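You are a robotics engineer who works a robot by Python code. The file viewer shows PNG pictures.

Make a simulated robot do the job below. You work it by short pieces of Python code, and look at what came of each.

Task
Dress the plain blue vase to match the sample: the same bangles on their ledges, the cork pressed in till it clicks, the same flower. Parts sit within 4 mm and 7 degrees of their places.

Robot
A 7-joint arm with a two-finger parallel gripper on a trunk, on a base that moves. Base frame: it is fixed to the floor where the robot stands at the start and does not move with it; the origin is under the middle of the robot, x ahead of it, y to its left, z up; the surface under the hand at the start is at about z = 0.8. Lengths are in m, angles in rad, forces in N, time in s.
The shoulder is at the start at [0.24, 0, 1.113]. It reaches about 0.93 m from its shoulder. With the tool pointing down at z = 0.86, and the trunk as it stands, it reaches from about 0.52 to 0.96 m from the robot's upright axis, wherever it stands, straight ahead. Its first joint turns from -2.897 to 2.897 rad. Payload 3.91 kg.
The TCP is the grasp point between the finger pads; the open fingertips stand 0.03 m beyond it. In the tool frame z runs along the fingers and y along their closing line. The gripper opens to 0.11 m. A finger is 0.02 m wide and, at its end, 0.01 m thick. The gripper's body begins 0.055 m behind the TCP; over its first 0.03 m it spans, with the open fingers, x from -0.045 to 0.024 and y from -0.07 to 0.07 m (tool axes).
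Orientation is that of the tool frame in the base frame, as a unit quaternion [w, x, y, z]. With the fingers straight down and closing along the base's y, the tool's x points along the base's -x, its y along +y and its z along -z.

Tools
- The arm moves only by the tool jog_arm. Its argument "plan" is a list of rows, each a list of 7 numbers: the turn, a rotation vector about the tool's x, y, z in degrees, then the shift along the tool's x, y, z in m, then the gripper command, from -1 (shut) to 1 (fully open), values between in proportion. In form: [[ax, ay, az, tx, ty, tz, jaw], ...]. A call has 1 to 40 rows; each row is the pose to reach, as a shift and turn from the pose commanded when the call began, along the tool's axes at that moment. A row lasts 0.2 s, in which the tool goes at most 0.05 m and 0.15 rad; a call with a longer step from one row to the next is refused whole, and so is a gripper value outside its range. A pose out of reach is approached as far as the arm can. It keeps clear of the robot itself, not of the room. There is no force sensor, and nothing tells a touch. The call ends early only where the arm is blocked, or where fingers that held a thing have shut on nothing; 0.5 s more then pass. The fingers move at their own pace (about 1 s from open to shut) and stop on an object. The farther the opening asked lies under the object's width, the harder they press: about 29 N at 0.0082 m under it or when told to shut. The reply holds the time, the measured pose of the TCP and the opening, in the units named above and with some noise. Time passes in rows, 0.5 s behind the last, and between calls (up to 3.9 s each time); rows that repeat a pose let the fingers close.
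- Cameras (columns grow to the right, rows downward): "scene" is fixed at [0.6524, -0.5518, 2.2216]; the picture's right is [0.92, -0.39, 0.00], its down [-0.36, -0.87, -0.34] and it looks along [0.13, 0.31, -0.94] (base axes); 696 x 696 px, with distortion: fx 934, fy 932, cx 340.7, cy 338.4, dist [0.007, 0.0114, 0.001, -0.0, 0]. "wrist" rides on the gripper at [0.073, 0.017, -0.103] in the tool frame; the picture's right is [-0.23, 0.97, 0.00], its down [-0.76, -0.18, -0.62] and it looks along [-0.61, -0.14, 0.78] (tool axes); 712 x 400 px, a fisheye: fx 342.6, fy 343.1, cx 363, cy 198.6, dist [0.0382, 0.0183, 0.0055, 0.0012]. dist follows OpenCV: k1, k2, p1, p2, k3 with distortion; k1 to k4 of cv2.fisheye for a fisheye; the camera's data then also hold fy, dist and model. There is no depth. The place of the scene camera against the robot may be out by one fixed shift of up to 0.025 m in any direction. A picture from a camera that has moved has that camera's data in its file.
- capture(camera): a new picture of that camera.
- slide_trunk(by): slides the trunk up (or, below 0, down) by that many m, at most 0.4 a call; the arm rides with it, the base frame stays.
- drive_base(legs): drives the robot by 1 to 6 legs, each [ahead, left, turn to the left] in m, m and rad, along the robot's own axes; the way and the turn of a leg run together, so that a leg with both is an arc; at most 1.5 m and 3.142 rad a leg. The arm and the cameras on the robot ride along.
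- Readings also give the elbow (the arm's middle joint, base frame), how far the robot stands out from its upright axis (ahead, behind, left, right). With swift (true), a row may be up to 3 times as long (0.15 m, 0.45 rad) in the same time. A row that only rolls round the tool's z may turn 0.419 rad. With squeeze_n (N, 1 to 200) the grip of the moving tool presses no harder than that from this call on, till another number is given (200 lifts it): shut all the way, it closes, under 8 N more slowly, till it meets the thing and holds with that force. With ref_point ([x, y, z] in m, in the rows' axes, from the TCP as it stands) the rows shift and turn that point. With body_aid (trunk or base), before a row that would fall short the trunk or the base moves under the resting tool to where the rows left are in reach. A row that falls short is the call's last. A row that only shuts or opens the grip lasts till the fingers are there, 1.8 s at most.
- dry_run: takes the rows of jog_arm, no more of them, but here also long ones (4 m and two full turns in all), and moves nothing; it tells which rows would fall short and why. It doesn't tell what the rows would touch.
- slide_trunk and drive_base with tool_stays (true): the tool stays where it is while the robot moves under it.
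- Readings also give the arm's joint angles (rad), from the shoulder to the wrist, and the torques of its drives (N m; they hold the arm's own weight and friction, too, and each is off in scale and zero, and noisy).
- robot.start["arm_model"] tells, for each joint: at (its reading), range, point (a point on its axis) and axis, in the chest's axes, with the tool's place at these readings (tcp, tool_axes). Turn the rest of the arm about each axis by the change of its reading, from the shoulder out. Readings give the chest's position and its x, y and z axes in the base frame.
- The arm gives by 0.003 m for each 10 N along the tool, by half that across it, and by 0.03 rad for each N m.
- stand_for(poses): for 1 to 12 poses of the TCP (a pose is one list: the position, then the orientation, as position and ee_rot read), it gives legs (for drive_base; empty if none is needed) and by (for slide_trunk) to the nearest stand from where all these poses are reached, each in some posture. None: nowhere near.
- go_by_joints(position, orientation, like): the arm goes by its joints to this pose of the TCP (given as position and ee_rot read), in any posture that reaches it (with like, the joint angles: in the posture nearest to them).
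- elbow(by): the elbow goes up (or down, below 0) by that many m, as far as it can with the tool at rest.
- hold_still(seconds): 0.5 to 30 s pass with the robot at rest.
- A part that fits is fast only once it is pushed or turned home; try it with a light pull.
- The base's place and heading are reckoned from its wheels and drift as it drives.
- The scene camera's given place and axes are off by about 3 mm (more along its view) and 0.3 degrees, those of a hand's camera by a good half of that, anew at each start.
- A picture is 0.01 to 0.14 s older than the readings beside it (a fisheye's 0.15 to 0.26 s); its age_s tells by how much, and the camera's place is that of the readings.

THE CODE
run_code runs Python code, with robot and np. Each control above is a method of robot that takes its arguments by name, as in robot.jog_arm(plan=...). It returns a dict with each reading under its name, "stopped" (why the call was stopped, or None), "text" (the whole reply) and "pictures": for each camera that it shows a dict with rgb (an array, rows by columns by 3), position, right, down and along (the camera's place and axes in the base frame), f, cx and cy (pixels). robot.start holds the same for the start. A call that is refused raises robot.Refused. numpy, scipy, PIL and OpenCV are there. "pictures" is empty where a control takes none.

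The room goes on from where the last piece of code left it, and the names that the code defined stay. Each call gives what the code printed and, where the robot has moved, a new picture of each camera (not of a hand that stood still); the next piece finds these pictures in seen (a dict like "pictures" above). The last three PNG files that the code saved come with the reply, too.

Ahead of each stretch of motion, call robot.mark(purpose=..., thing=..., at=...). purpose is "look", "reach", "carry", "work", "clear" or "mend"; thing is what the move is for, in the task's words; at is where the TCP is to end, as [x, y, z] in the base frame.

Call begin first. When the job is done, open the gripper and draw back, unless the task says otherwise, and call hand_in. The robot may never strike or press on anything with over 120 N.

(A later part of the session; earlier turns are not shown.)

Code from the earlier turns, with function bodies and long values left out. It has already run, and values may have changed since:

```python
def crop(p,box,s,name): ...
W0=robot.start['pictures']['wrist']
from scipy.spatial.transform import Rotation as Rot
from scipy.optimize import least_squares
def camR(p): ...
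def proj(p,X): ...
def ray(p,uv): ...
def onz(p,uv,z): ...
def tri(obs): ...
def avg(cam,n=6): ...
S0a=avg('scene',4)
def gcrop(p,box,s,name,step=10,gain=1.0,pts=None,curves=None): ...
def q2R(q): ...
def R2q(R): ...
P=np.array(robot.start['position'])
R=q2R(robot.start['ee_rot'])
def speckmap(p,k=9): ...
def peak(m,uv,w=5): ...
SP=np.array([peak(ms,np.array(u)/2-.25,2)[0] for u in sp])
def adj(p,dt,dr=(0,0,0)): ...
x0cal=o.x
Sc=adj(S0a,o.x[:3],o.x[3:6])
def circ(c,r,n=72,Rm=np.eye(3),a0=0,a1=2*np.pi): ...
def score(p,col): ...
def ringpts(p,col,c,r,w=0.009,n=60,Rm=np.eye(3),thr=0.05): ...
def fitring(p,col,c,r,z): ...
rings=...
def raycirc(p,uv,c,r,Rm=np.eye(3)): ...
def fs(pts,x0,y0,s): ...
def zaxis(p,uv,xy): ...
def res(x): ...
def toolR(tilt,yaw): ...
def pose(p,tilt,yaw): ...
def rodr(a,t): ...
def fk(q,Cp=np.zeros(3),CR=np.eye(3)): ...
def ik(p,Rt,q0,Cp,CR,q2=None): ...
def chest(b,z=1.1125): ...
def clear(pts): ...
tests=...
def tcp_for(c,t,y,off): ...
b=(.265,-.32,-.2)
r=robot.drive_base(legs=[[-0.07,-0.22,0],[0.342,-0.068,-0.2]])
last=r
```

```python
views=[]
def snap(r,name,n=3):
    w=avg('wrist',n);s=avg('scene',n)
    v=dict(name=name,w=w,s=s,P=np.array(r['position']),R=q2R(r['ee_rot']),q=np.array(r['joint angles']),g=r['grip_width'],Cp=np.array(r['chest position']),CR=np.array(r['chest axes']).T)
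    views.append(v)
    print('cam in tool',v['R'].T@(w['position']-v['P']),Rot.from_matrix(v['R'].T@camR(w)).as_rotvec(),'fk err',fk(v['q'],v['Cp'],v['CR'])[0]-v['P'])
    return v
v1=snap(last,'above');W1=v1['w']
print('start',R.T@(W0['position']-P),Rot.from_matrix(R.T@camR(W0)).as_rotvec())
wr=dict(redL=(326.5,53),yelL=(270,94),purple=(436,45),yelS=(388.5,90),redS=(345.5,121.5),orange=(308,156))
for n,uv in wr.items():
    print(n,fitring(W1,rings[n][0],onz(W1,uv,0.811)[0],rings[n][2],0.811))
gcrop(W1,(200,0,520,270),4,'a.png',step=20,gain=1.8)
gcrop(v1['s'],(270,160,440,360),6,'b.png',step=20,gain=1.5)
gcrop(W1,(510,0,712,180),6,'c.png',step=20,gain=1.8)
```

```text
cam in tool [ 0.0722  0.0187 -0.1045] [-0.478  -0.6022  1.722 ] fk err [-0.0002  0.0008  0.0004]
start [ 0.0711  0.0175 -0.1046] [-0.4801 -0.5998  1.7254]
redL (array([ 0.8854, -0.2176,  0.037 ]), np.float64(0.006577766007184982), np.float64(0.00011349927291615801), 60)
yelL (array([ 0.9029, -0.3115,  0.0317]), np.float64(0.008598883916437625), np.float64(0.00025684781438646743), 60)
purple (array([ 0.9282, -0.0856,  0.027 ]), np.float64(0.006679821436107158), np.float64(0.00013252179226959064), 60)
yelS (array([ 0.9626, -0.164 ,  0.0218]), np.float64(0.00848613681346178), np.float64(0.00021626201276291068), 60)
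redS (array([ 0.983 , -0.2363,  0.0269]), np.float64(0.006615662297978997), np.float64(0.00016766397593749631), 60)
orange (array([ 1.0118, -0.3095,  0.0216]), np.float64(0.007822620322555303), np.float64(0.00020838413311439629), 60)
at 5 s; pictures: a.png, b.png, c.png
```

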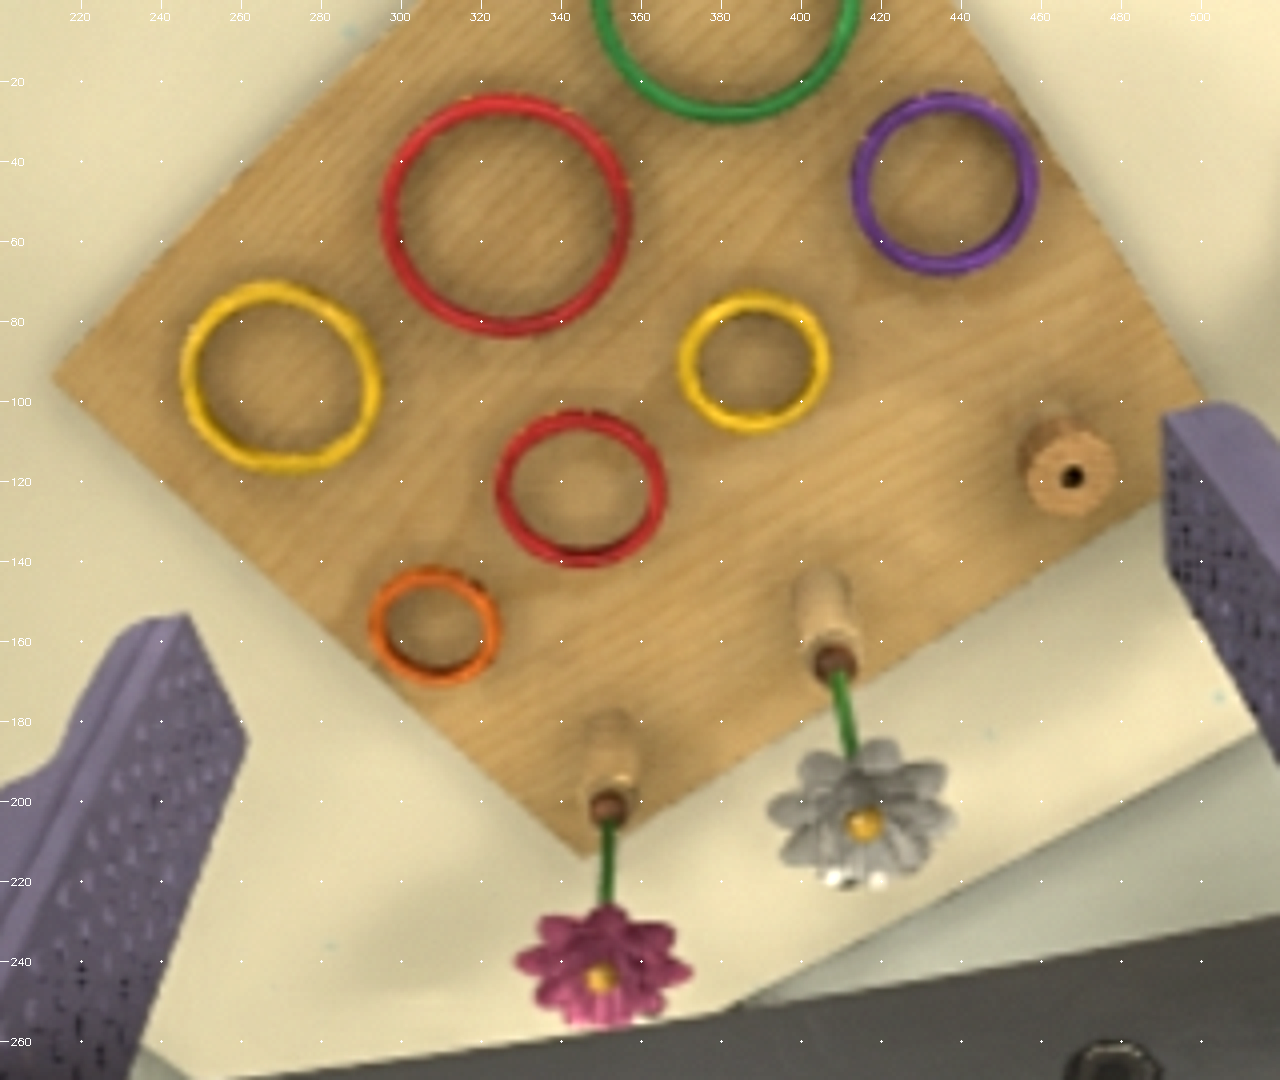

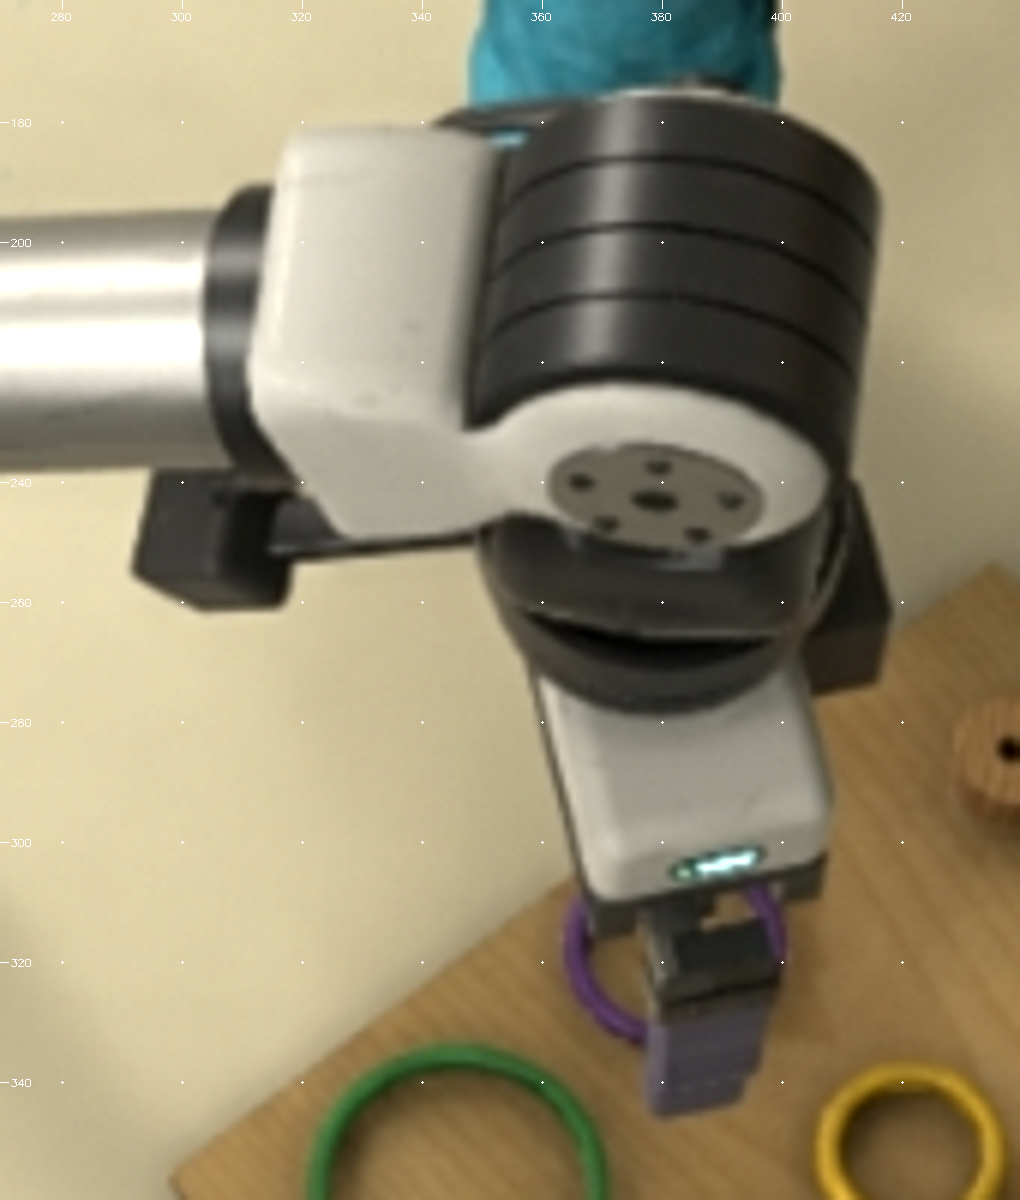

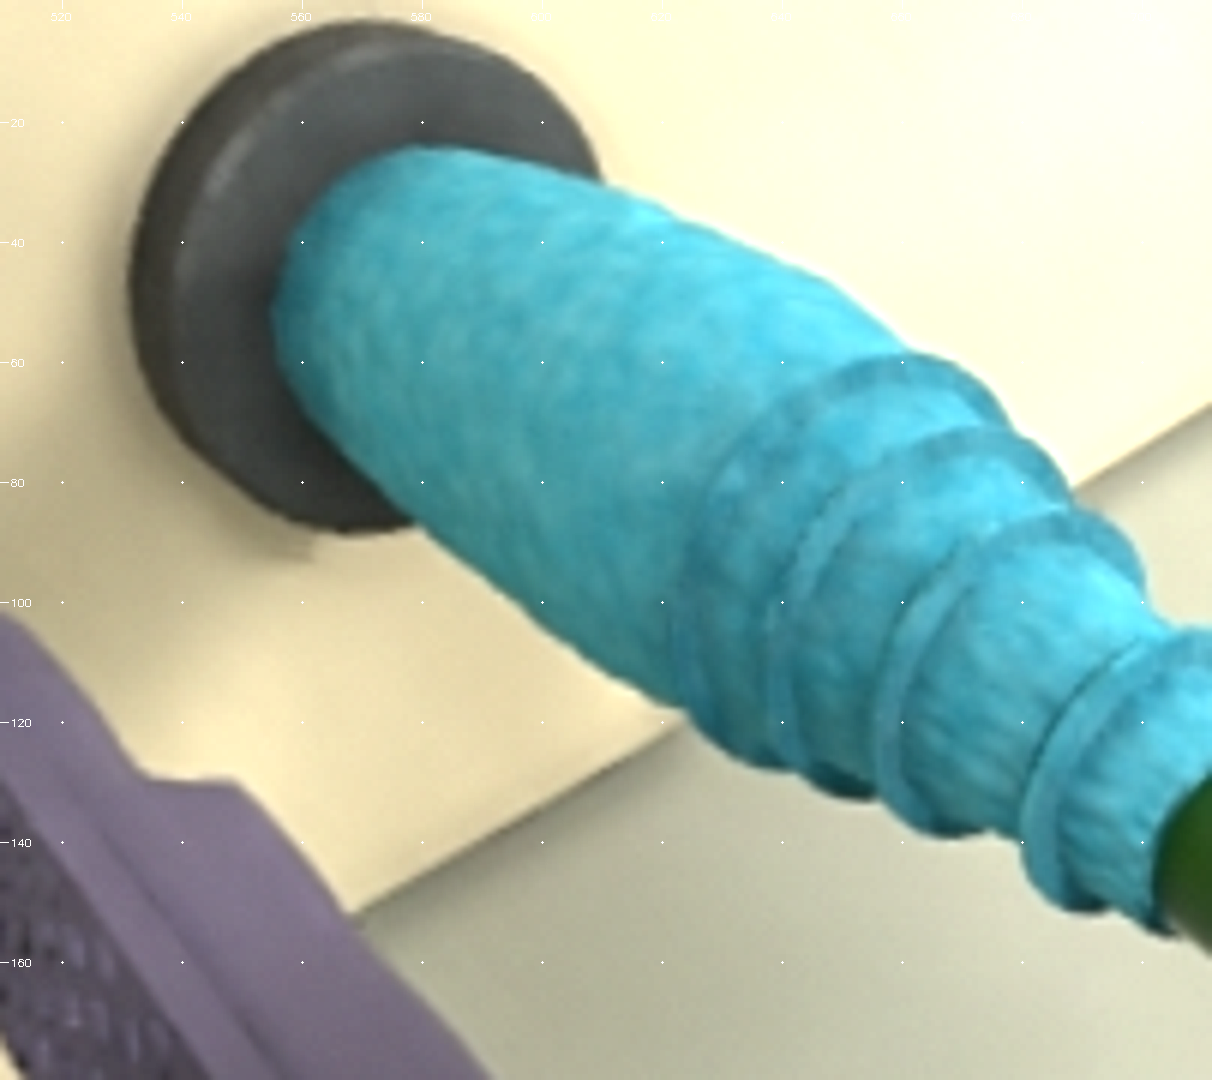

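```python
Pc=np.array(last['position']);Rc=q2R(last['ee_rot']);yaw0=np.degrees(np.arctan2(Rc[1,0],Rc[0,0]));Rc=toolR(0,yaw0)
cur=np.r_[Pc,0,yaw0,0.11]   # x,y,z,tilt,yaw,opening
log=[]
def jaw(w): return float(np.clip(w/0.055-1,-1,1))
def rows_of(states):
    R0=toolR(cur[3],cur[4]);out=[]
    for s in states:
        out.append([float(v) for v in np.r_[np.degrees(Rot.from_matrix(R0.T@toolR(s[3],s[4])).as_rotvec()),R0.T@(s[:3]-cur[:3]),jaw(s[5])]])
    return out
def path(way,v=0.04,w=0.14,blend=0.04,a=0.33,vend=None,start=None):
    W=[np.array(cur if start is None else start,float)]+[np.array(x,float) for x in way];D=[W[0]]
    for i in range(1,len(W)):
        if i<len(W)-1:
            l0=np.linalg.norm(W[i][:3]-W[i-1][:3]);l1=np.linalg.norm(W[i+1][:3]-W[i][:3]);bl=blend[i-1] if np.ndim(blend) else blend
            A=W[i]+(W[i-1]-W[i])*min(bl/l0,0.5 if i>1 else 0.9);B=W[i]+(W[i+1]-W[i])*min(bl/l1,0.5 if i<len(W)-2 else 0.9)
            D+=list(np.linspace(D[-1],A,100)[1:]);D+=[(1-t)**2*A+2*t*(1-t)*W[i]+t*t*B for t in np.linspace(0,1,60)[1:]]
        else: D+=list(np.linspace(D[-1],W[i],100)[1:])
    D=np.array(D);d=np.diff(D,axis=0)
    c=np.r_[0,np.cumsum(np.maximum(np.linalg.norm(d[:,:3],axis=1)/v,np.radians(np.hypot(d[:,3],d[:,4]))/w)+1e-9)]
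    n=1
    while True:
        k=np.arange(1,n+1);sp=np.minimum(1,np.minimum(k*a,(n+1-k)*a))
        if sp.sum()>=c[-1]: break
        n+=1
    s=np.cumsum(sp)/sp.sum()*c[-1]
    return [np.array([np.interp(x,c,D[:,j]) for j in range(6)]) for x in s]
def go(states,**kw):
    global cur,last
    r=robot.jog_arm(plan=rows_of(states),**kw);last=r
    cur=np.array(states[-1],float);cur[4]=(cur[4]+180)%360-180
    e=np.array(r['position'])-cur[:3];er=Rot.from_matrix(q2R(r['ee_rot'])@toolR(cur[3],cur[4]).T).as_rotvec()
    log.append(dict(cmd=cur.copy(),e=e,er=er,r={k:v for k,v in r.items() if k!='pictures'}))
    print('rows',len(states),'stopped',r['stopped'],'cmd',cur,'err',e,'rot err',er,'grip',r['grip_width']);print(' q',r['joint angles'],'tau',r['joint torques'],'elbow',r['elbow'],'chest',r['chest position'])
    return r
OFF=np.array([-.0075,0,.0275])
g=tcp_for([.8854,-.2176,.811],40,55,OFF);print(g)
pl=path([np.r_[g+[0,0,.06],40,415,.096]],w=0.145)
print(len(pl),robot.dry_run(plan=rows_of(pl))['text'])
```

```text
[ 0.8786 -0.2274  0.8369]
32 would fall short: row 24, 25, 26, 27, 28, 29, 30, 31, 32 (row 24: joint 7 at its end (1 is at the shoulder); short by 0.003 m and 2.531 rad; another posture of the arm reaches the last pose; with body_aid the robot looks for a place from which the rows are in reach)
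at 5 s; pictures: scene, wrist
```

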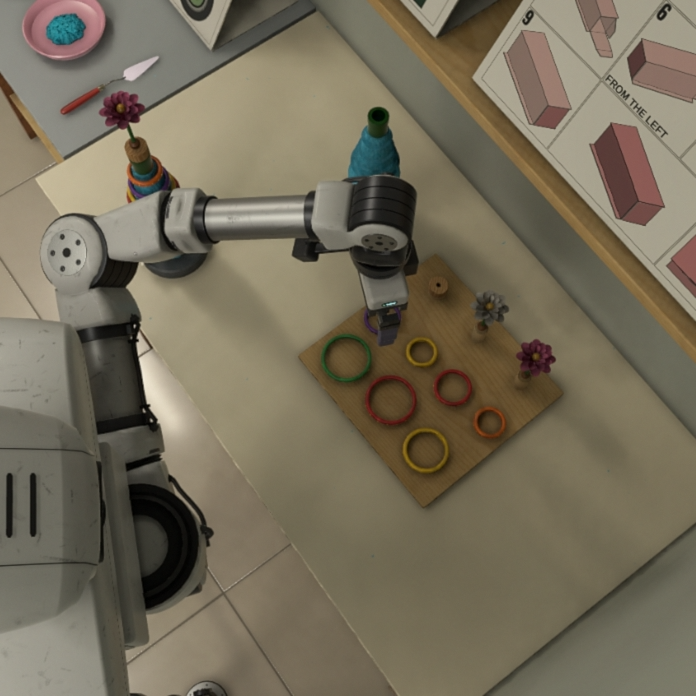

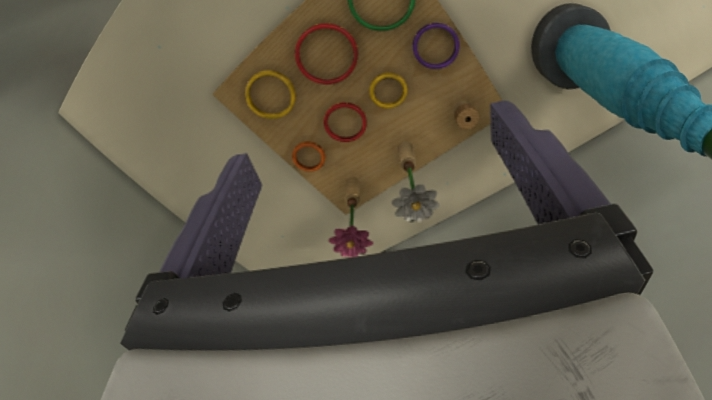

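```python
def rows_of(states):
    R0=toolR(cur[3],cur[4]);out=[];pv=np.zeros(3)
    for s in states:
        rv=Rot.from_matrix(R0.T@toolR(s[3],s[4])).as_rotvec();n=np.linalg.norm(rv)
        if n>1e-6:
            alt=rv*(1-2*np.pi/n)
            if np.linalg.norm(alt-pv)<np.linalg.norm(rv-pv): rv=alt
        pv=rv;out.append([float(v) for v in np.r_[np.degrees(rv),R0.T@(s[:3]-cur[:3]),jaw(s[5])]])
    return out
print(np.array(rows_of(pl))[20:].round(3))
print(robot.dry_run(plan=rows_of(pl))['text'])
def sim(states,r=None,every=3):
    r=r or last;q=np.array(r['joint angles']);Cp=np.array(r['chest position']);CR=np.array(r['chest axes']).T
    for i,s in enumerate(states):
        q,e=ik(s[:3],toolR(s[3],s[4]),q,Cp,CR)
        if i%every==0 or i==len(states)-1: print(i,q.round(2),round(e,4),round(clear(fk(q,Cp,CR)[2]),3))
sim(pl)
```

```text
[[  37.807    5.472 -159.465   -0.015   -0.042    0.161    0.83 ]
 [  41.61     3.014 -166.823   -0.015   -0.044    0.169    0.822]
 [  45.569    0.04  -174.035   -0.016   -0.046    0.177    0.813]
 [  49.673   -3.51  -181.072   -0.017   -0.048    0.185    0.805]
 [  53.908   -7.705 -187.901   -0.017   -0.051    0.193    0.796]
 [  58.256  -12.624 -194.48    -0.018   -0.053    0.201    0.788]
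 [  62.694  -18.355 -200.754   -0.019   -0.055    0.209    0.779]
 [  67.19   -25.002 -206.658   -0.02    -0.057    0.217    0.771]
 [  71.704  -32.683 -212.106   -0.02    -0.059    0.226    0.762]
 [  76.139  -41.434 -216.943   -0.021   -0.061    0.234    0.754]
 [  79.043  -47.975 -219.794   -0.022   -0.062    0.239    0.748]
 [  80.47   -51.475 -221.09    -0.022   -0.063    0.242    0.745]]
every row is in reach
0 [-1.68  1.82  1.13  1.9   1.17  1.89  2.75] 0.0 0.202
3 [-1.68  1.86  1.22  1.9   1.12  1.84  2.38] 0.0 0.205
6 [-1.68  1.89  1.31  1.9   1.06  1.76  1.98] 0.0 0.206
9 [-1.71  1.89  1.38  1.92  0.99  1.64  1.6 ] 0.0 0.203
12 [-1.78  1.89  1.44  1.98  0.96  1.46  1.23] 0.0 0.199
15 [-1.86  1.91  1.49  2.08  0.98  1.23  0.84] 0.0 0.202
18 [-1.93  1.97  1.57  2.21  1.08  0.95  0.4 ] 0.0 0.218
21 [-1.95  2.12  1.68  2.36  1.36  0.64 -0.25] 0.0 0.25
24 [-1.87  2.07  1.73  2.49  1.95  0.78 -1.17] 0.0 0.251
27 [-1.67  1.95  1.8   2.53  2.21  1.2  -1.8 ] 0.0 0.214
30 [-1.45  1.86  1.88  2.48  2.22  1.55 -2.22] 0.0 0.202
31 [-1.42  1.85  1.89  2.46  2.21  1.59 -2.27] 0.0 0.204
at 5 s; pictures: scene, wrist
```

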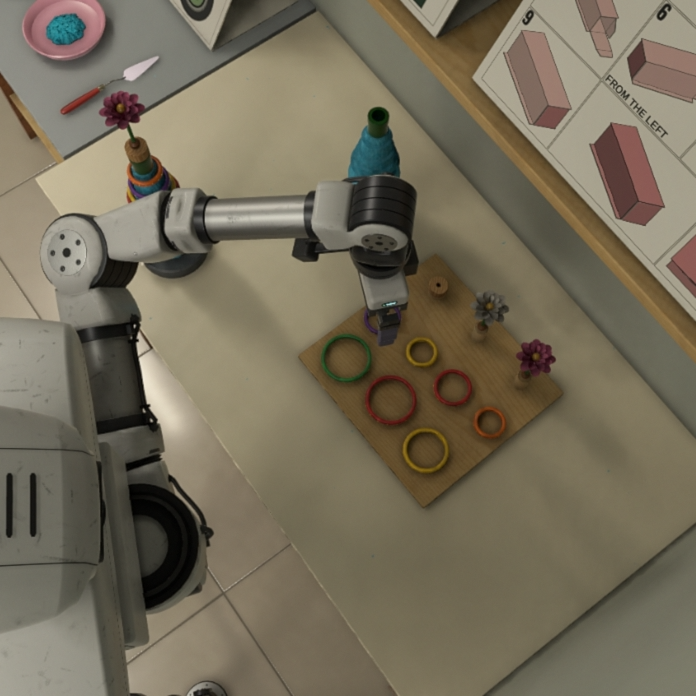

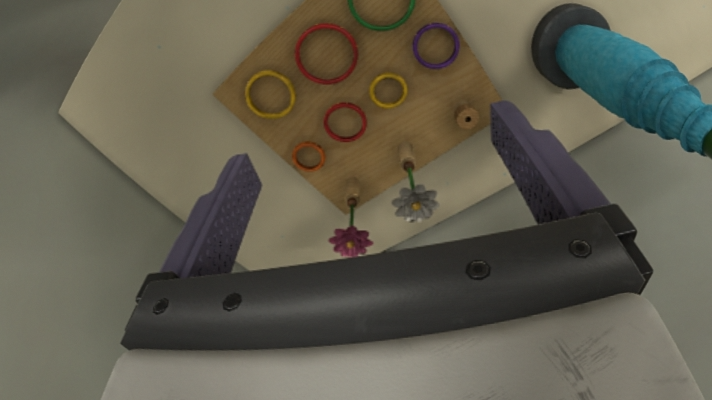

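```python
robot.mark(purpose='reach',thing='large red bangle',at=[float(v) for v in g])
try: go(pl)
except robot.Refused as e:
    print('refused',e)
    D=np.linspace(cur,np.r_[g+[0,0,.06],40,415,.096],400);rw=np.array(rows_of(D))
    c=np.r_[0,np.cumsum(np.radians(np.linalg.norm(np.diff(rw[:,:3],axis=0),axis=1)))]
    n=int(np.ceil(c[-1]/0.146))+2;k=np.arange(1,n+1);spd=np.minimum(1,np.minimum(k,n+1-k)/3);s=np.cumsum(spd)/spd.sum()*c[-1]
    pl=[np.array([np.interp(x,c,D[:,j]) for j in range(6)]) for x in s];go(pl)
v2=snap(last,'pre_red')
```

```text
rows 32 stopped None cmd [ 0.8786 -0.2274  0.8969 40.     55.      0.096 ] err [-0.0005 -0.0005  0.0009] rot err [-0.0029 -0.0025 -0.0016] grip 0.0982
 q [-1.471, 1.686, 1.819, 2.464, 2.274, 1.716, -2.164] tau [0.76, 12.86, -8.73, 0.37, 0.51, 0.59, -0.06] elbow [0.6336, -0.0261, 1.1462] chest [0.4052, -0.3454, 1.1122]
cam in tool [ 0.0741  0.017  -0.1022] [-0.4778 -0.6043  1.7228] fk err [-0.0002  0.0005 -0.0016]
at 11 s; pictures: scene, wrist
```

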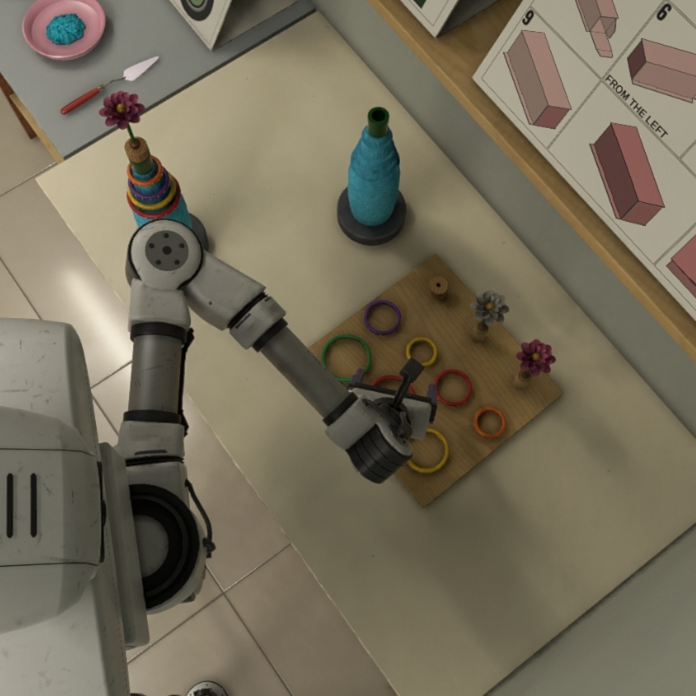

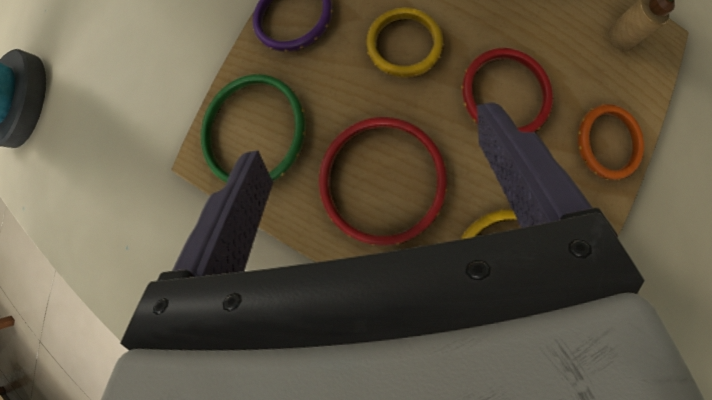

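```python
W2=v2['w']
RC={n:np.r_[fitring(W1,rings[n][0],onz(W1,uv,0.811)[0],rings[n][2],0.811)[0]] for n,uv in wr.items()};RC['green']=np.array([.848,-.127,.037])
for n in RC: print(n,fitring(W2,rings[n][0],RC[n],RC[n][2],0.811))
gcrop(W2,(300,90,530,260),6,'a.png',step=20,gain=1.8)
gcrop(W2,(540,0,712,200),6,'b.png',step=20,gain=1.8)
gcrop(W2,(160,0,350,220),6,'c.png',step=20,gain=1.8)
```

```text
redL (array([ 0.8829, -0.2214,  0.0373]), np.float64(0.006113644175883382), np.float64(0.00010214898829901738), 60)
yelL (array([ 0.8967, -0.3234,  0.0404]), np.float64(0.007846668433025478), np.float64(0.001198121213193737), 10)
purple (array([ 0.9248, -0.0885,  0.0269]), np.float64(0.006606090756319463), np.float64(0.0002762232770237611), 36)
yelS (array([ 0.9603, -0.1675,  0.0218]), np.float64(0.007839174234867095), np.float64(0.00024063410087390093), 55)
redS (array([ 0.9816, -0.2394,  0.0272]), np.float64(0.006285557953454554), np.float64(0.0006448724611477112), 52)
orange (array([ 1.0114, -0.3132,  0.022 ]), np.float64(0.007383373488485813), np.float64(0.00022533869178314954), 60)
green (array([ 0.8445, -0.131 ,  0.037 ]), np.float64(0.006398564332723617), np.float64(0.00026090260224733347), 52)
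at 11 s; pictures: a.png, b.png, c.png
```

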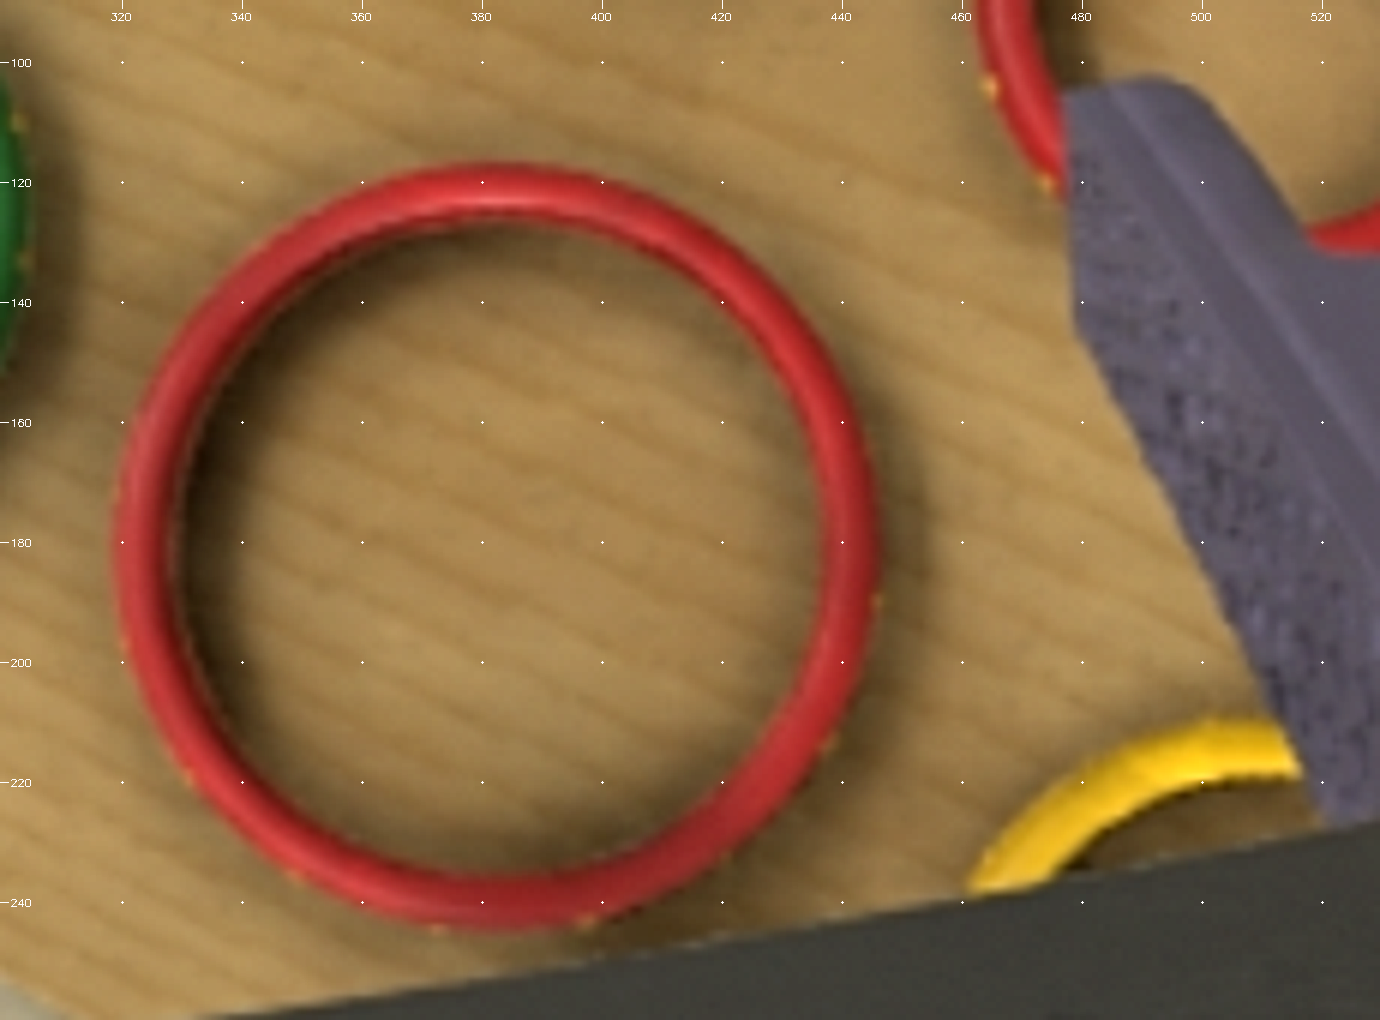

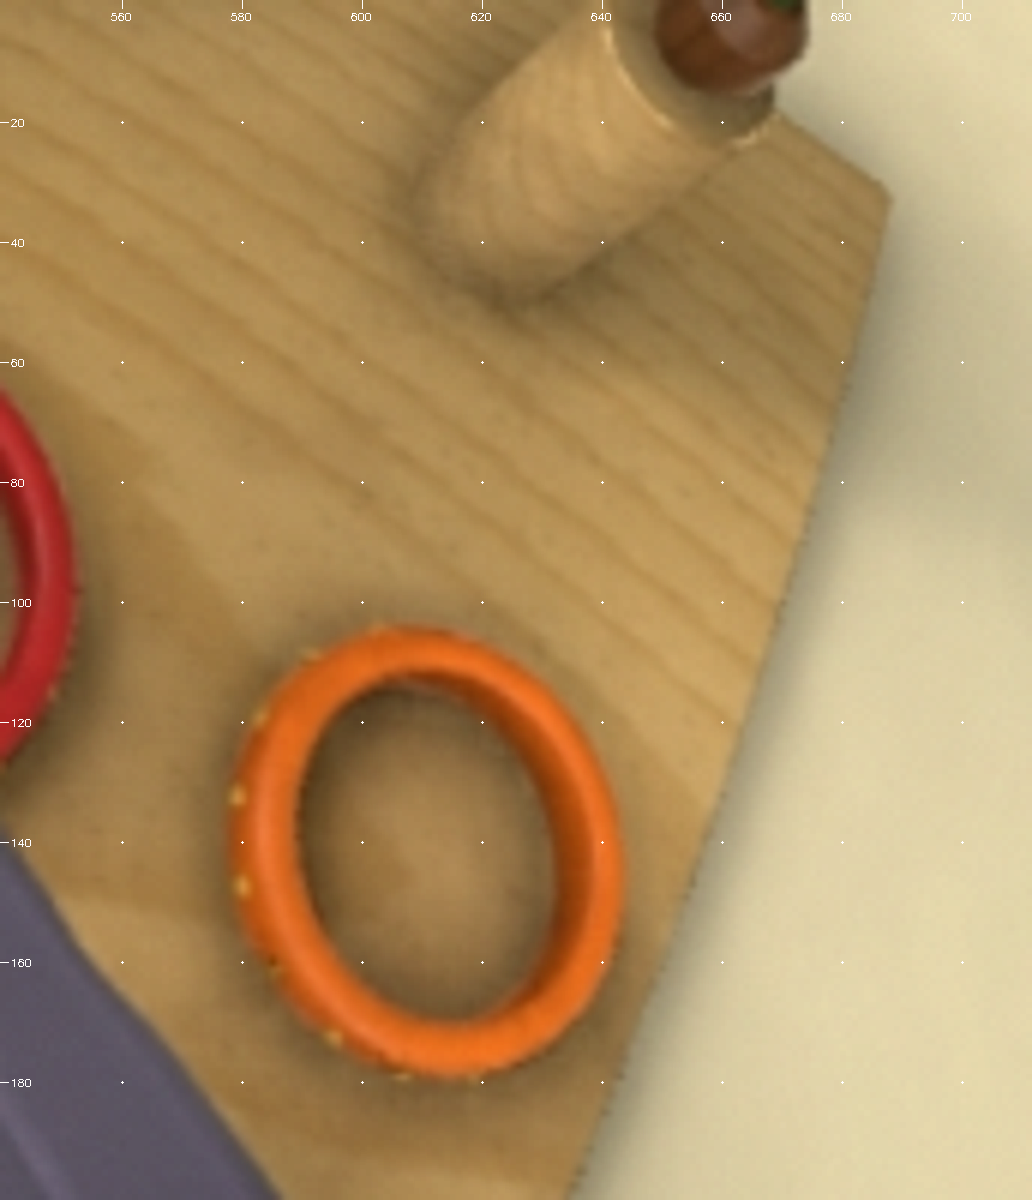

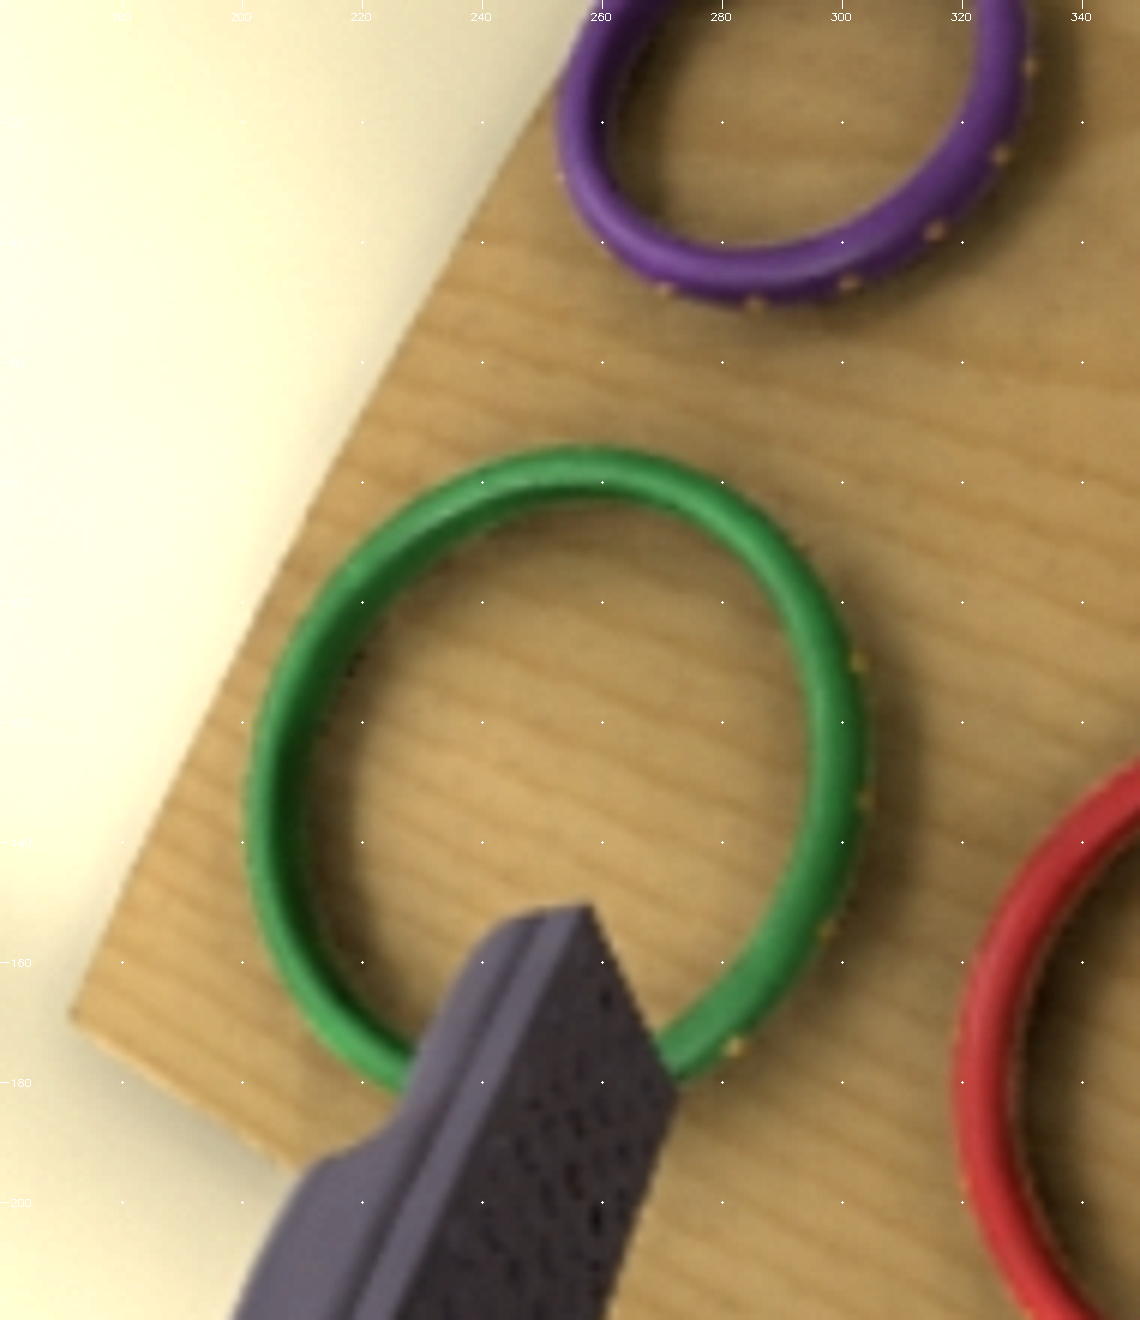

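```python
HE_t=np.array([.0728,.0172,-.1033]);HE_R=Rot.from_rotvec([-.4786,-.6021,1.7234]).as_matrix()
def fuse(v,cmd=None):
    Rw=camR(v['w'])@HE_R.T;pf,Rf,_=fk(v['q'],v['Cp'],v['CR'])
    Rm=Rot.from_matrix([v['R'],Rw,Rf]).mean().as_matrix()
    ps=[v['P'],v['w']['position']-Rm@HE_t,pf]
    v['Pf']=np.mean(ps,0);v['Rf']=Rm;v['cmd']=cmd
    print(v['name'],'spread mm',(np.array(ps)-v['Pf'])*1e3,'rot',[Rot.from_matrix(a@Rm.T).as_rotvec()*1e3 for a in (v['R'],Rw,Rf)],'vs cmd',None if cmd is None else (v['Pf']-cmd[:3])*1e3)
fuse(v1);fuse(v2,cur.copy())
def mkcam(base,pos,Rm):
    q=dict(base);q['position']=pos;q['right'],q['down'],q['along']=Rm.T;return q
def wcam(v,he,dv=np.zeros(6)):
    Rt=Rot.from_rotvec(dv[3:]).as_matrix()@v['Rf']
    return mkcam(v['w'],v['Pf']+dv[:3]+Rt@(HE_t+he[:3]),Rt@Rot.from_rotvec(he[3:]).as_matrix()@HE_R)
def tcam(he,base=None): return mkcam(base or W1,HE_t+he[:3],Rot.from_rotvec(he[3:]).as_matrix()@HE_R)
def ringobs(p,n,c,z=0.811):
    x=fitring(p,rings[n][0],c,c[2],z)[0];q=ringpts(p,rings[n][0],[x[0],x[1],z],x[2]);m=(q[:,:2]+q[:,2:4])/2
    X=onz(p,m,z);d=np.hypot(X[:,0]-x[0],X[:,1]-x[1])-x[2];return m[abs(d)<0.0007]
v1['rings']={n:ringobs(W1,n,RC[n]) for n in wr}
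v2['rings']={n:ringobs(W2,n,RC[n]) for n in RC if n!='yelL'}
SV=dict(rings={n:ringobs(Sc,n,RC[n]-[.003,.005,0]) for n in RC},pts={})
for i in range(18): SV['pts']['s%d'%i]=SP[i]
def findspecks(v,cam,Xs,w=4,thr=3):
    m=speckmap(v['w'],13);o={}
    for i,X in enumerate(Xs):
        if (X-cam['position'])@cam['along']<0.02: continue
        u=proj(cam,X)[0];q,val=peak(m,u,w)
        if q is not None and val>thr:
            pa=v['w']['f32'][int(q[1])-5:int(q[1])+6,int(q[0])-5:int(q[0])+6]
            if pa.size and pa[...,1].std()<5 and pa[...,1].mean()>70 and (pa[...,0]-pa[...,2]).mean()>12: o['s%d'%i]=q;print(' speck',i,(q-u).round(1),round(float(val),1))
    return o
Xs=onz(Sc,SP[:18],.801)
v1['pts']=findspecks(v1,W1,Xs+[.003,.006,0]);v2['pts']=findspecks(v2,W2,Xs+[.001,.002,0],6)
SV['pts'].update(cork=(438,284.7),fl=(535.3,356.3),gf=(489,306),b0=(423,507.3),b1=(562.6,392.3),b2=(298.3,356.2))
v1['pts'].update(cork=(467.7,118.7),fl=(349.6,244),gf=(415.6,205.6),b0=(213,94),b1=(345.7,214))
v2['pts'].update(b1=(688.3,32),b2=(171.3,169))
FING=[(0.11,np.array([(246.3,153),(261.3,184.5),(490,103),(491.3,141)])),(0.098,np.array([(258,150.7),(272.3,182),(476.3,105),(478.5,142.5)]))]
def fpts(g,f): return np.array([[f[0],-g/2-f[1],f[2]],[-f[0],-g/2-f[1],f[2]],[f[0],g/2+f[1],f[2]],[-f[0],g/2+f[1],f[2]]])
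PAR=dict(he=np.zeros(6),sc=x0cal[:6].copy(),fing=np.array([.01,0,.03]),zr=np.array([.811]),zt=np.array([.801]),zb=np.array([.807]))
for n in RC: PAR[n]=RC[n].copy()
for i in range(18): PAR['s%d'%i]=Xs[i,:2].copy()
for k in('b0','b1','b2'): PAR[k]=onz(Sc,SV['pts'][k],.807)[0,:2]
PAR.update(cork=np.array([1.025,-.083,.845]),fl=np.array([1.085,-.272,.932]),gf=np.array([1.057,-.176,.932]))
extra=[]
def BA(vs):
    for v in vs: PAR.setdefault('v_'+v['name'],np.zeros(6))
    keys=list(PAR);ix=np.cumsum([0]+[len(PAR[k]) for k in keys])
    un=lambda x:{k:x[ix[i]:ix[i+1]] for i,k in enumerate(keys)}
    def res(x,show=False):
        p=un(x);r=[p['he']/np.r_[[.002]*3,[.003]*3],p['sc']/np.r_[[.015]*3,.004,.004,.01],(p['fing']-[.01,0,.03])/[.0005,.0005,.0007]]
        for g,uv in FING:
            r.append((proj(tcam(p['he']),fpts(g,p['fing']))-uv).ravel()/0.6)
            if show: print('fing',(r[-1]*.6).round(1))
        cams={}
        for v in vs+[SV]:
            if v is SV: cam=adj(S0a,p['sc'][:3],p['sc'][3:]);cams['scene']=cam
            else:
                dv=p['v_'+v['name']];cam=wcam(v,p['he'],dv);r.append(dv/np.r_[[.0005]*3,[.0012]*3]);cams[v['name']]=cam
            rr=[]
            for n,m in v.get('rings',{}).items():
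                X=onz(cam,m,p['zr'][0]);d=np.hypot(X[:,0]-p[n][0],X[:,1]-p[n][1])-p[n][2]
                rr.append(d*cam['f']/np.linalg.norm(X-cam['position'],axis=1));r.append(rr[-1]/1.0)
            pp={}
            for n,uv in v.get('pts',{}).items():
                X=p[n] if len(p[n])==3 else np.r_[p[n],p['zt'] if n[0]=='s' else p['zb']]
                pp[n]=proj(cam,X)[0]-uv;r.append(pp[n]/(0.3 if n[0]=='s' or n=='cork' else 0.7))
            if show: print(v.get('name','scene'),'ring rms',np.concatenate(rr).std().round(2) if rr else None,{k:a.round(1).tolist() for k,a in pp.items() if abs(a).max()>.4})
        for f in extra: r.append(f(p,cams,show))
        return np.concatenate(r)
    o=least_squares(res,np.concatenate([PAR[k] for k in keys]),x_scale=.001,loss='soft_l1',f_scale=2)
    res(o.x,True);PAR.update(un(o.x));sd=un(np.sqrt(np.diag(np.linalg.pinv(o.jac.T@o.jac))))
    for k in keys:
        if not(k[0] in 'sb' and k[1].isdigit()): print(k,PAR[k],'+-',(sd[k]*1e3).round(1))
BA([v1,v2])
```

```text
above spread mm [[-0.178  -0.7253 -0.5436]
 [ 0.6017  0.6581  0.6726]
 [-0.4237  0.0671 -0.1291]] rot [array([-0.0346, -0.3627, -0.4813]), array([-0.8043,  0.1049,  0.6939]), array([ 0.8389,  0.2578, -0.2126])] vs cmd None
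pre_red spread mm [[-0.1647 -0.6708  0.5346]
 [ 0.4902  0.8798  0.5507]
 [-0.3254 -0.2091 -1.0853]] rot [array([-0.2803, -1.3585, -1.1667]), array([ 0.0647,  0.4038, -0.1548]), array([0.2156, 0.9547, 1.3214])] vs cmd [-0.2917  0.1443  0.3783]
 speck 2 [ 1.9 -2.5] 7.1
 speck 10 [1.  0.9] 11.5
 speck 12 [ 1.8 -1. ] 5.7
 speck 13 [ 2.2 -0.4] 5.5
 speck 6 [2.  5.1] 8.9
 speck 7 [2.3 2.9] 17.0
fing [ 0.   0.1  0.3  0.2 -0.3  0.1 -0.2 -0.5]
fing [-0.3 -0.4  0.2  0.4  0.1  0.3  0.1  0.2]
above ring rms 0.18 {'b0': [-0.7, -0.0], 'b1': [-0.1, 0.5]}
pre_red ring rms 0.31 {'b1': [-0.4, 0.1]}
scene ring rms 0.15 {'b0': [0.2, -0.7], 'b2': [-0.0, -0.8]}
he [ 0.001  -0.0017  0.0006  0.0033  0.0007  0.0005] +- [0.6 0.3 1.  1.4 1.7 1.5]
sc [ 0.001  -0.0089 -0.0181  0.001  -0.0041  0.0071] +- [4.5 3.7 4.9 2.7 3.2 2.7]
fing [0.0094 0.0007 0.0302] +- [0.1 0.4 0.6]
zr [0.8143] +- [1.3]
zt [0.8005] +- [1.5]
zb [0.8092] +- [1.7]
redL [ 0.8818 -0.2202  0.0367] +- [0.5 0.5 0.1]
yelL [ 0.8995 -0.3134  0.0314] +- [0.6 0.7 0.2]
purple [ 0.9236 -0.0895  0.0266] +- [0.6 0.6 0.1]
yelS [ 0.9581 -0.1674  0.0215] +- [0.6 0.5 0.1]
redS [ 0.9787 -0.2384  0.0267] +- [0.7 0.6 0.1]
orange [ 1.0075 -0.3109  0.0215] +- [0.8 0.7 0.1]
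green [ 0.8442 -0.131   0.0365] +- [0.6 0.5 0.2]
cork [ 1.0228 -0.0811  0.8402] +- [1.2 0.8 2.2]
fl [ 1.0772 -0.2713  0.9432] +- [1.5 1.  2.1]
gf [ 1.0497 -0.1761  0.943 ] +- [1.6 0.9 2.4]
v_above [-0.0004  0.     -0.0001 -0.0013  0.      0.0033] +- [0.5 0.4 0.5 1.2 1.1 2.2]
v_pre_red [ 0.0004 -0.      0.0001  0.0007  0.0004 -0.0051] +- [0.5 0.4 0.5 1.2 1.1 2.4]
at 11 s; pictures: none, as the robot has not moved
```

```python
for i in range(4):
    r=robot.capture(camera='wrist');p=r['pictures']['wrist'];print([k for k in r],p['age_s'],p['position']-W2['position'],p['right']-W2['right'],[fitring(p,rings[n][0],RC[n],RC[n][2],0.811)[0] for n in('redL','orange','green')])
print(last['text'])
```

```text
['stopped', 'text', 'taken', 'pictures'] 0.199 [0. 0. 0.] [0. 0. 0.] [array([ 0.8829, -0.2214,  0.0373]), array([ 1.0114, -0.3132,  0.022 ]), array([ 0.8445, -0.131 ,  0.037 ])]
['stopped', 'text', 'taken', 'pictures'] 0.199 [0. 0. 0.] [0. 0. 0.] [array([ 0.8829, -0.2214,  0.0373]), array([ 1.0114, -0.3132,  0.022 ]), array([ 0.8445, -0.131 ,  0.037 ])]
['stopped', 'text', 'taken', 'pictures'] 0.199 [0. 0. 0.] [0. 0. 0.] [array([ 0.8829, -0.2214,  0.0373]), array([ 1.0114, -0.3132,  0.022 ]), array([ 0.8445, -0.1309,  0.037 ])]
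['stopped', 'text', 'taken', 'pictures'] 0.199 [0. 0. 0.] [0. 0. 0.] [array([ 0.8829, -0.2214,  0.0374]), array([ 1.0114, -0.3132,  0.022 ]), array([ 0.8445, -0.131 ,  0.037 ])]
clock: 11.3
position: [0.8781, -0.2279, 0.8978]
ee_rot: [-0.156, 0.834, 0.434, 0.304]
grip_width: 0.0982
joint angles: [-1.471, 1.686, 1.819, 2.464, 2.274, 1.716, -2.164]
joint torques: [0.76, 12.86, -8.73, 0.37, 0.51, 0.59, -0.06]
elbow: [0.6336, -0.0261, 1.1462]
joints allow a turn about the tool's z of: [1.396, -1.047]
trunk travel left (down, up): [-0.628, 0.054]
robot x, y, heading: [0.2675, -0.3194, -0.178]
stands out: [0.649, 0.34, 0.424, 0.34]
chest position: [0.4052, -0.3454, 1.1122]
chest axes: [[0.9841, -0.1777, 0.0], [0.1777, 0.9841, 0.0], [0.0, 0.0, 1.0]]
at 11 s; pictures: none, as the robot has not moved
```

```python
OFF=np.array([-.0072,0,.0278])
g=tcp_for(np.r_[PAR['redL'][:2],0.8143],40,55,OFF);print(g)
go(path([np.r_[g,40,55,.096]],v=0.02))
v3=snap(last,'at_red');fuse(v3,cur.copy())
```

```text
[ 0.8747 -0.2304  0.8402]
rows 5 stopped None cmd [ 0.8747 -0.2304  0.8402 40.     55.      0.096 ] err [-0.0007  0.0016  0.0025] rot err [-0.0012 -0.0016 -0.001 ] grip 0.0982
 q [-1.436, 1.613, 1.983, 2.428, 2.429, 1.689, -2.218] tau [0.75, 12.89, -8.06, 1.57, 0.55, 0.57, -0.08] elbow [0.6451, -0.0314, 1.1135] chest [0.4053, -0.3454, 1.1122]
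cam in tool [ 0.0732  0.0187 -0.1009] [-0.4794 -0.6016  1.7241] fk err [ 0.0006 -0.0005 -0.0021]
at_red spread mm [[-0.9529 -0.0575  1.2067]
 [ 1.3352  0.58   -0.3521]
 [-0.3822 -0.5225 -0.8546]] rot [array([-0.033 , -0.3787,  0.4807]), array([-0.4888, -0.6389, -0.4282]), array([ 0.5218,  1.0176, -0.0525])] vs cmd [0.2559 1.6152 1.2692]
at 13 s; pictures: scene, wrist
```

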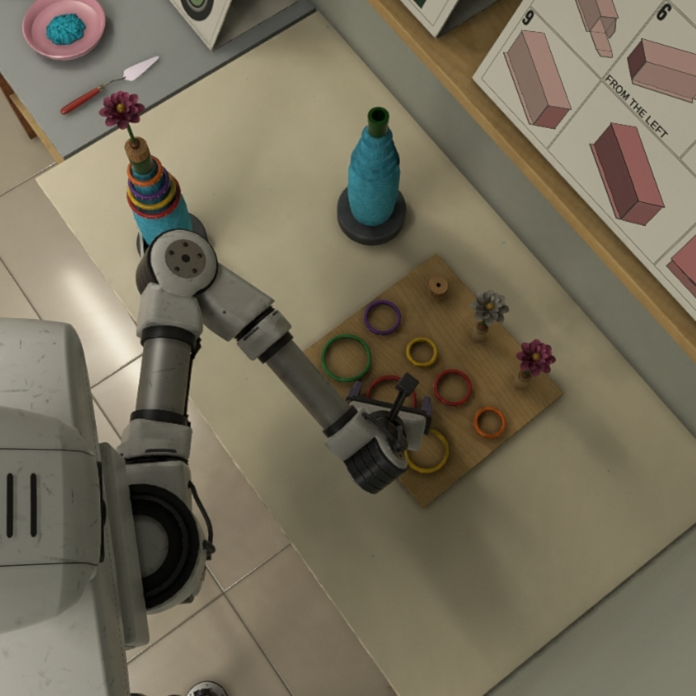

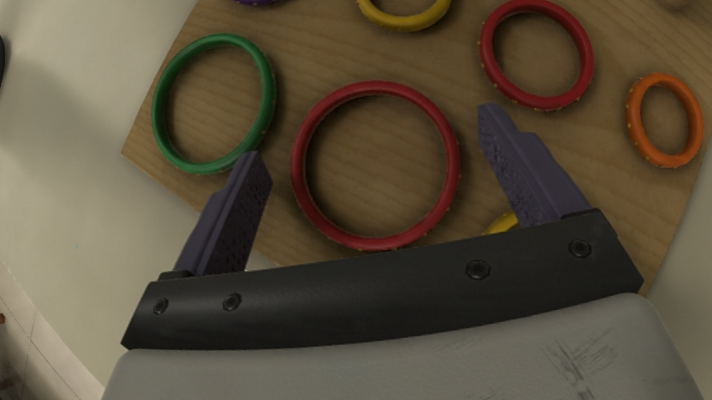

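```python
def addrings(v,names):
    cam=wcam(v,PAR['he']);v['rings']={n:ringobs(cam,n,PAR[n],PAR['zr'][0]) for n in names}
    v['pts']=findspecks(v,cam,np.array([np.r_[PAR['s%d'%i],PAR['zt']] for i in range(18)]))
addrings(v3,['redL','green','redS','orange'])
BA([v1,v2,v3])
def toolpose(v):
    dv=PAR.get('v_'+v['name'],np.zeros(6));return v['Pf']+dv[:3],Rot.from_rotvec(dv[3:]).as_matrix()@v['Rf']
p_,R_=toolpose(v3);c=np.r_[PAR['redL'][:2],PAR['zr']]
print('ring in tool',R_.T@(c-p_));F_=fpts(.098,PAR['fing'])@R_.T+p_;print(F_, 'low corner mid - ring',Rot.from_euler('z',-55,degrees=True).apply(F_[[1,3]].mean(0)-c))
gcrop(v3['w'],(220,60,540,270),4,'a.png',step=20,gain=1.8)
```

```text
speck 7 [ 1.5 -2.7] 17.1
fing [ 0.   0.1  0.3  0.2 -0.3  0.1 -0.3 -0.5]
fing [-0.4 -0.4  0.1  0.4  0.1  0.2  0.1  0.2]
above ring rms 0.18 {'b0': [-0.7, -0.0], 'b1': [-0.2, 0.5]}
pre_red ring rms 0.31 {'b1': [-0.5, 0.1]}
at_red ring rms 0.35 {}
scene ring rms 0.16 {'b0': [0.2, -0.7], 'b2': [-0.0, -0.8]}
he [ 0.0012 -0.0016  0.      0.0034  0.001   0.0005] +- [0.6 0.3 1.  1.2 1.6 1.4]
sc [ 0.0004 -0.0106 -0.0138  0.0019 -0.0032  0.0045] +- [4.3 3.6 4.5 2.7 3.  1.9]
fing [0.0094 0.0008 0.03  ] +- [0.1 0.4 0.6]
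zr [0.8132] +- [1.2]
zt [0.7992] +- [1.4]
zb [0.8081] +- [1.6]
redL [ 0.8817 -0.22    0.0369] +- [0.4 0.4 0.1]
yelL [ 0.8993 -0.3136  0.0315] +- [0.5 0.6 0.2]
purple [ 0.9241 -0.0889  0.0267] +- [0.5 0.5 0.1]
yelS [ 0.9585 -0.1672  0.0216] +- [0.5 0.5 0.1]
redS [ 0.979  -0.2386  0.0267] +- [0.5 0.5 0.1]
orange [ 1.0076 -0.3114  0.0216] +- [0.6 0.6 0.1]
green [ 0.8443 -0.1303  0.0367] +- [0.4 0.5 0.1]
cork [ 1.0237 -0.0807  0.8391] +- [1.1 0.7 2.1]
fl [ 1.0779 -0.2719  0.9424] +- [1.4 0.9 2.1]
gf [ 1.0505 -0.1762  0.9423] +- [1.6 0.8 2.4]
v_above [-0.0003  0.0002 -0.     -0.0007 -0.0001  0.0011] +- [0.5 0.5 0.5 1.1 1.1 1.1]
v_pre_red [ 0.0003  0.0003 -0.0007  0.0006  0.0002 -0.0084] +- [0.4 0.4 0.5 1.1 1.  1.3]
v_at_red [ 0.     -0.0006  0.0008 -0.0001 -0.0001  0.0013] +- [0.4 0.4 0.5 1.1 1.  1.1]
ring in tool [-0.0099  0.0001  0.0297]
[[ 0.8494 -0.1791  0.8253]
 [ 0.8411 -0.1909  0.8132]
 [ 0.931  -0.2363  0.8255]
 [ 0.9227 -0.2481  0.8134]] low corner mid - ring [0.0006 0.0001 0.0001]
at 13 s; pictures: a.png
```

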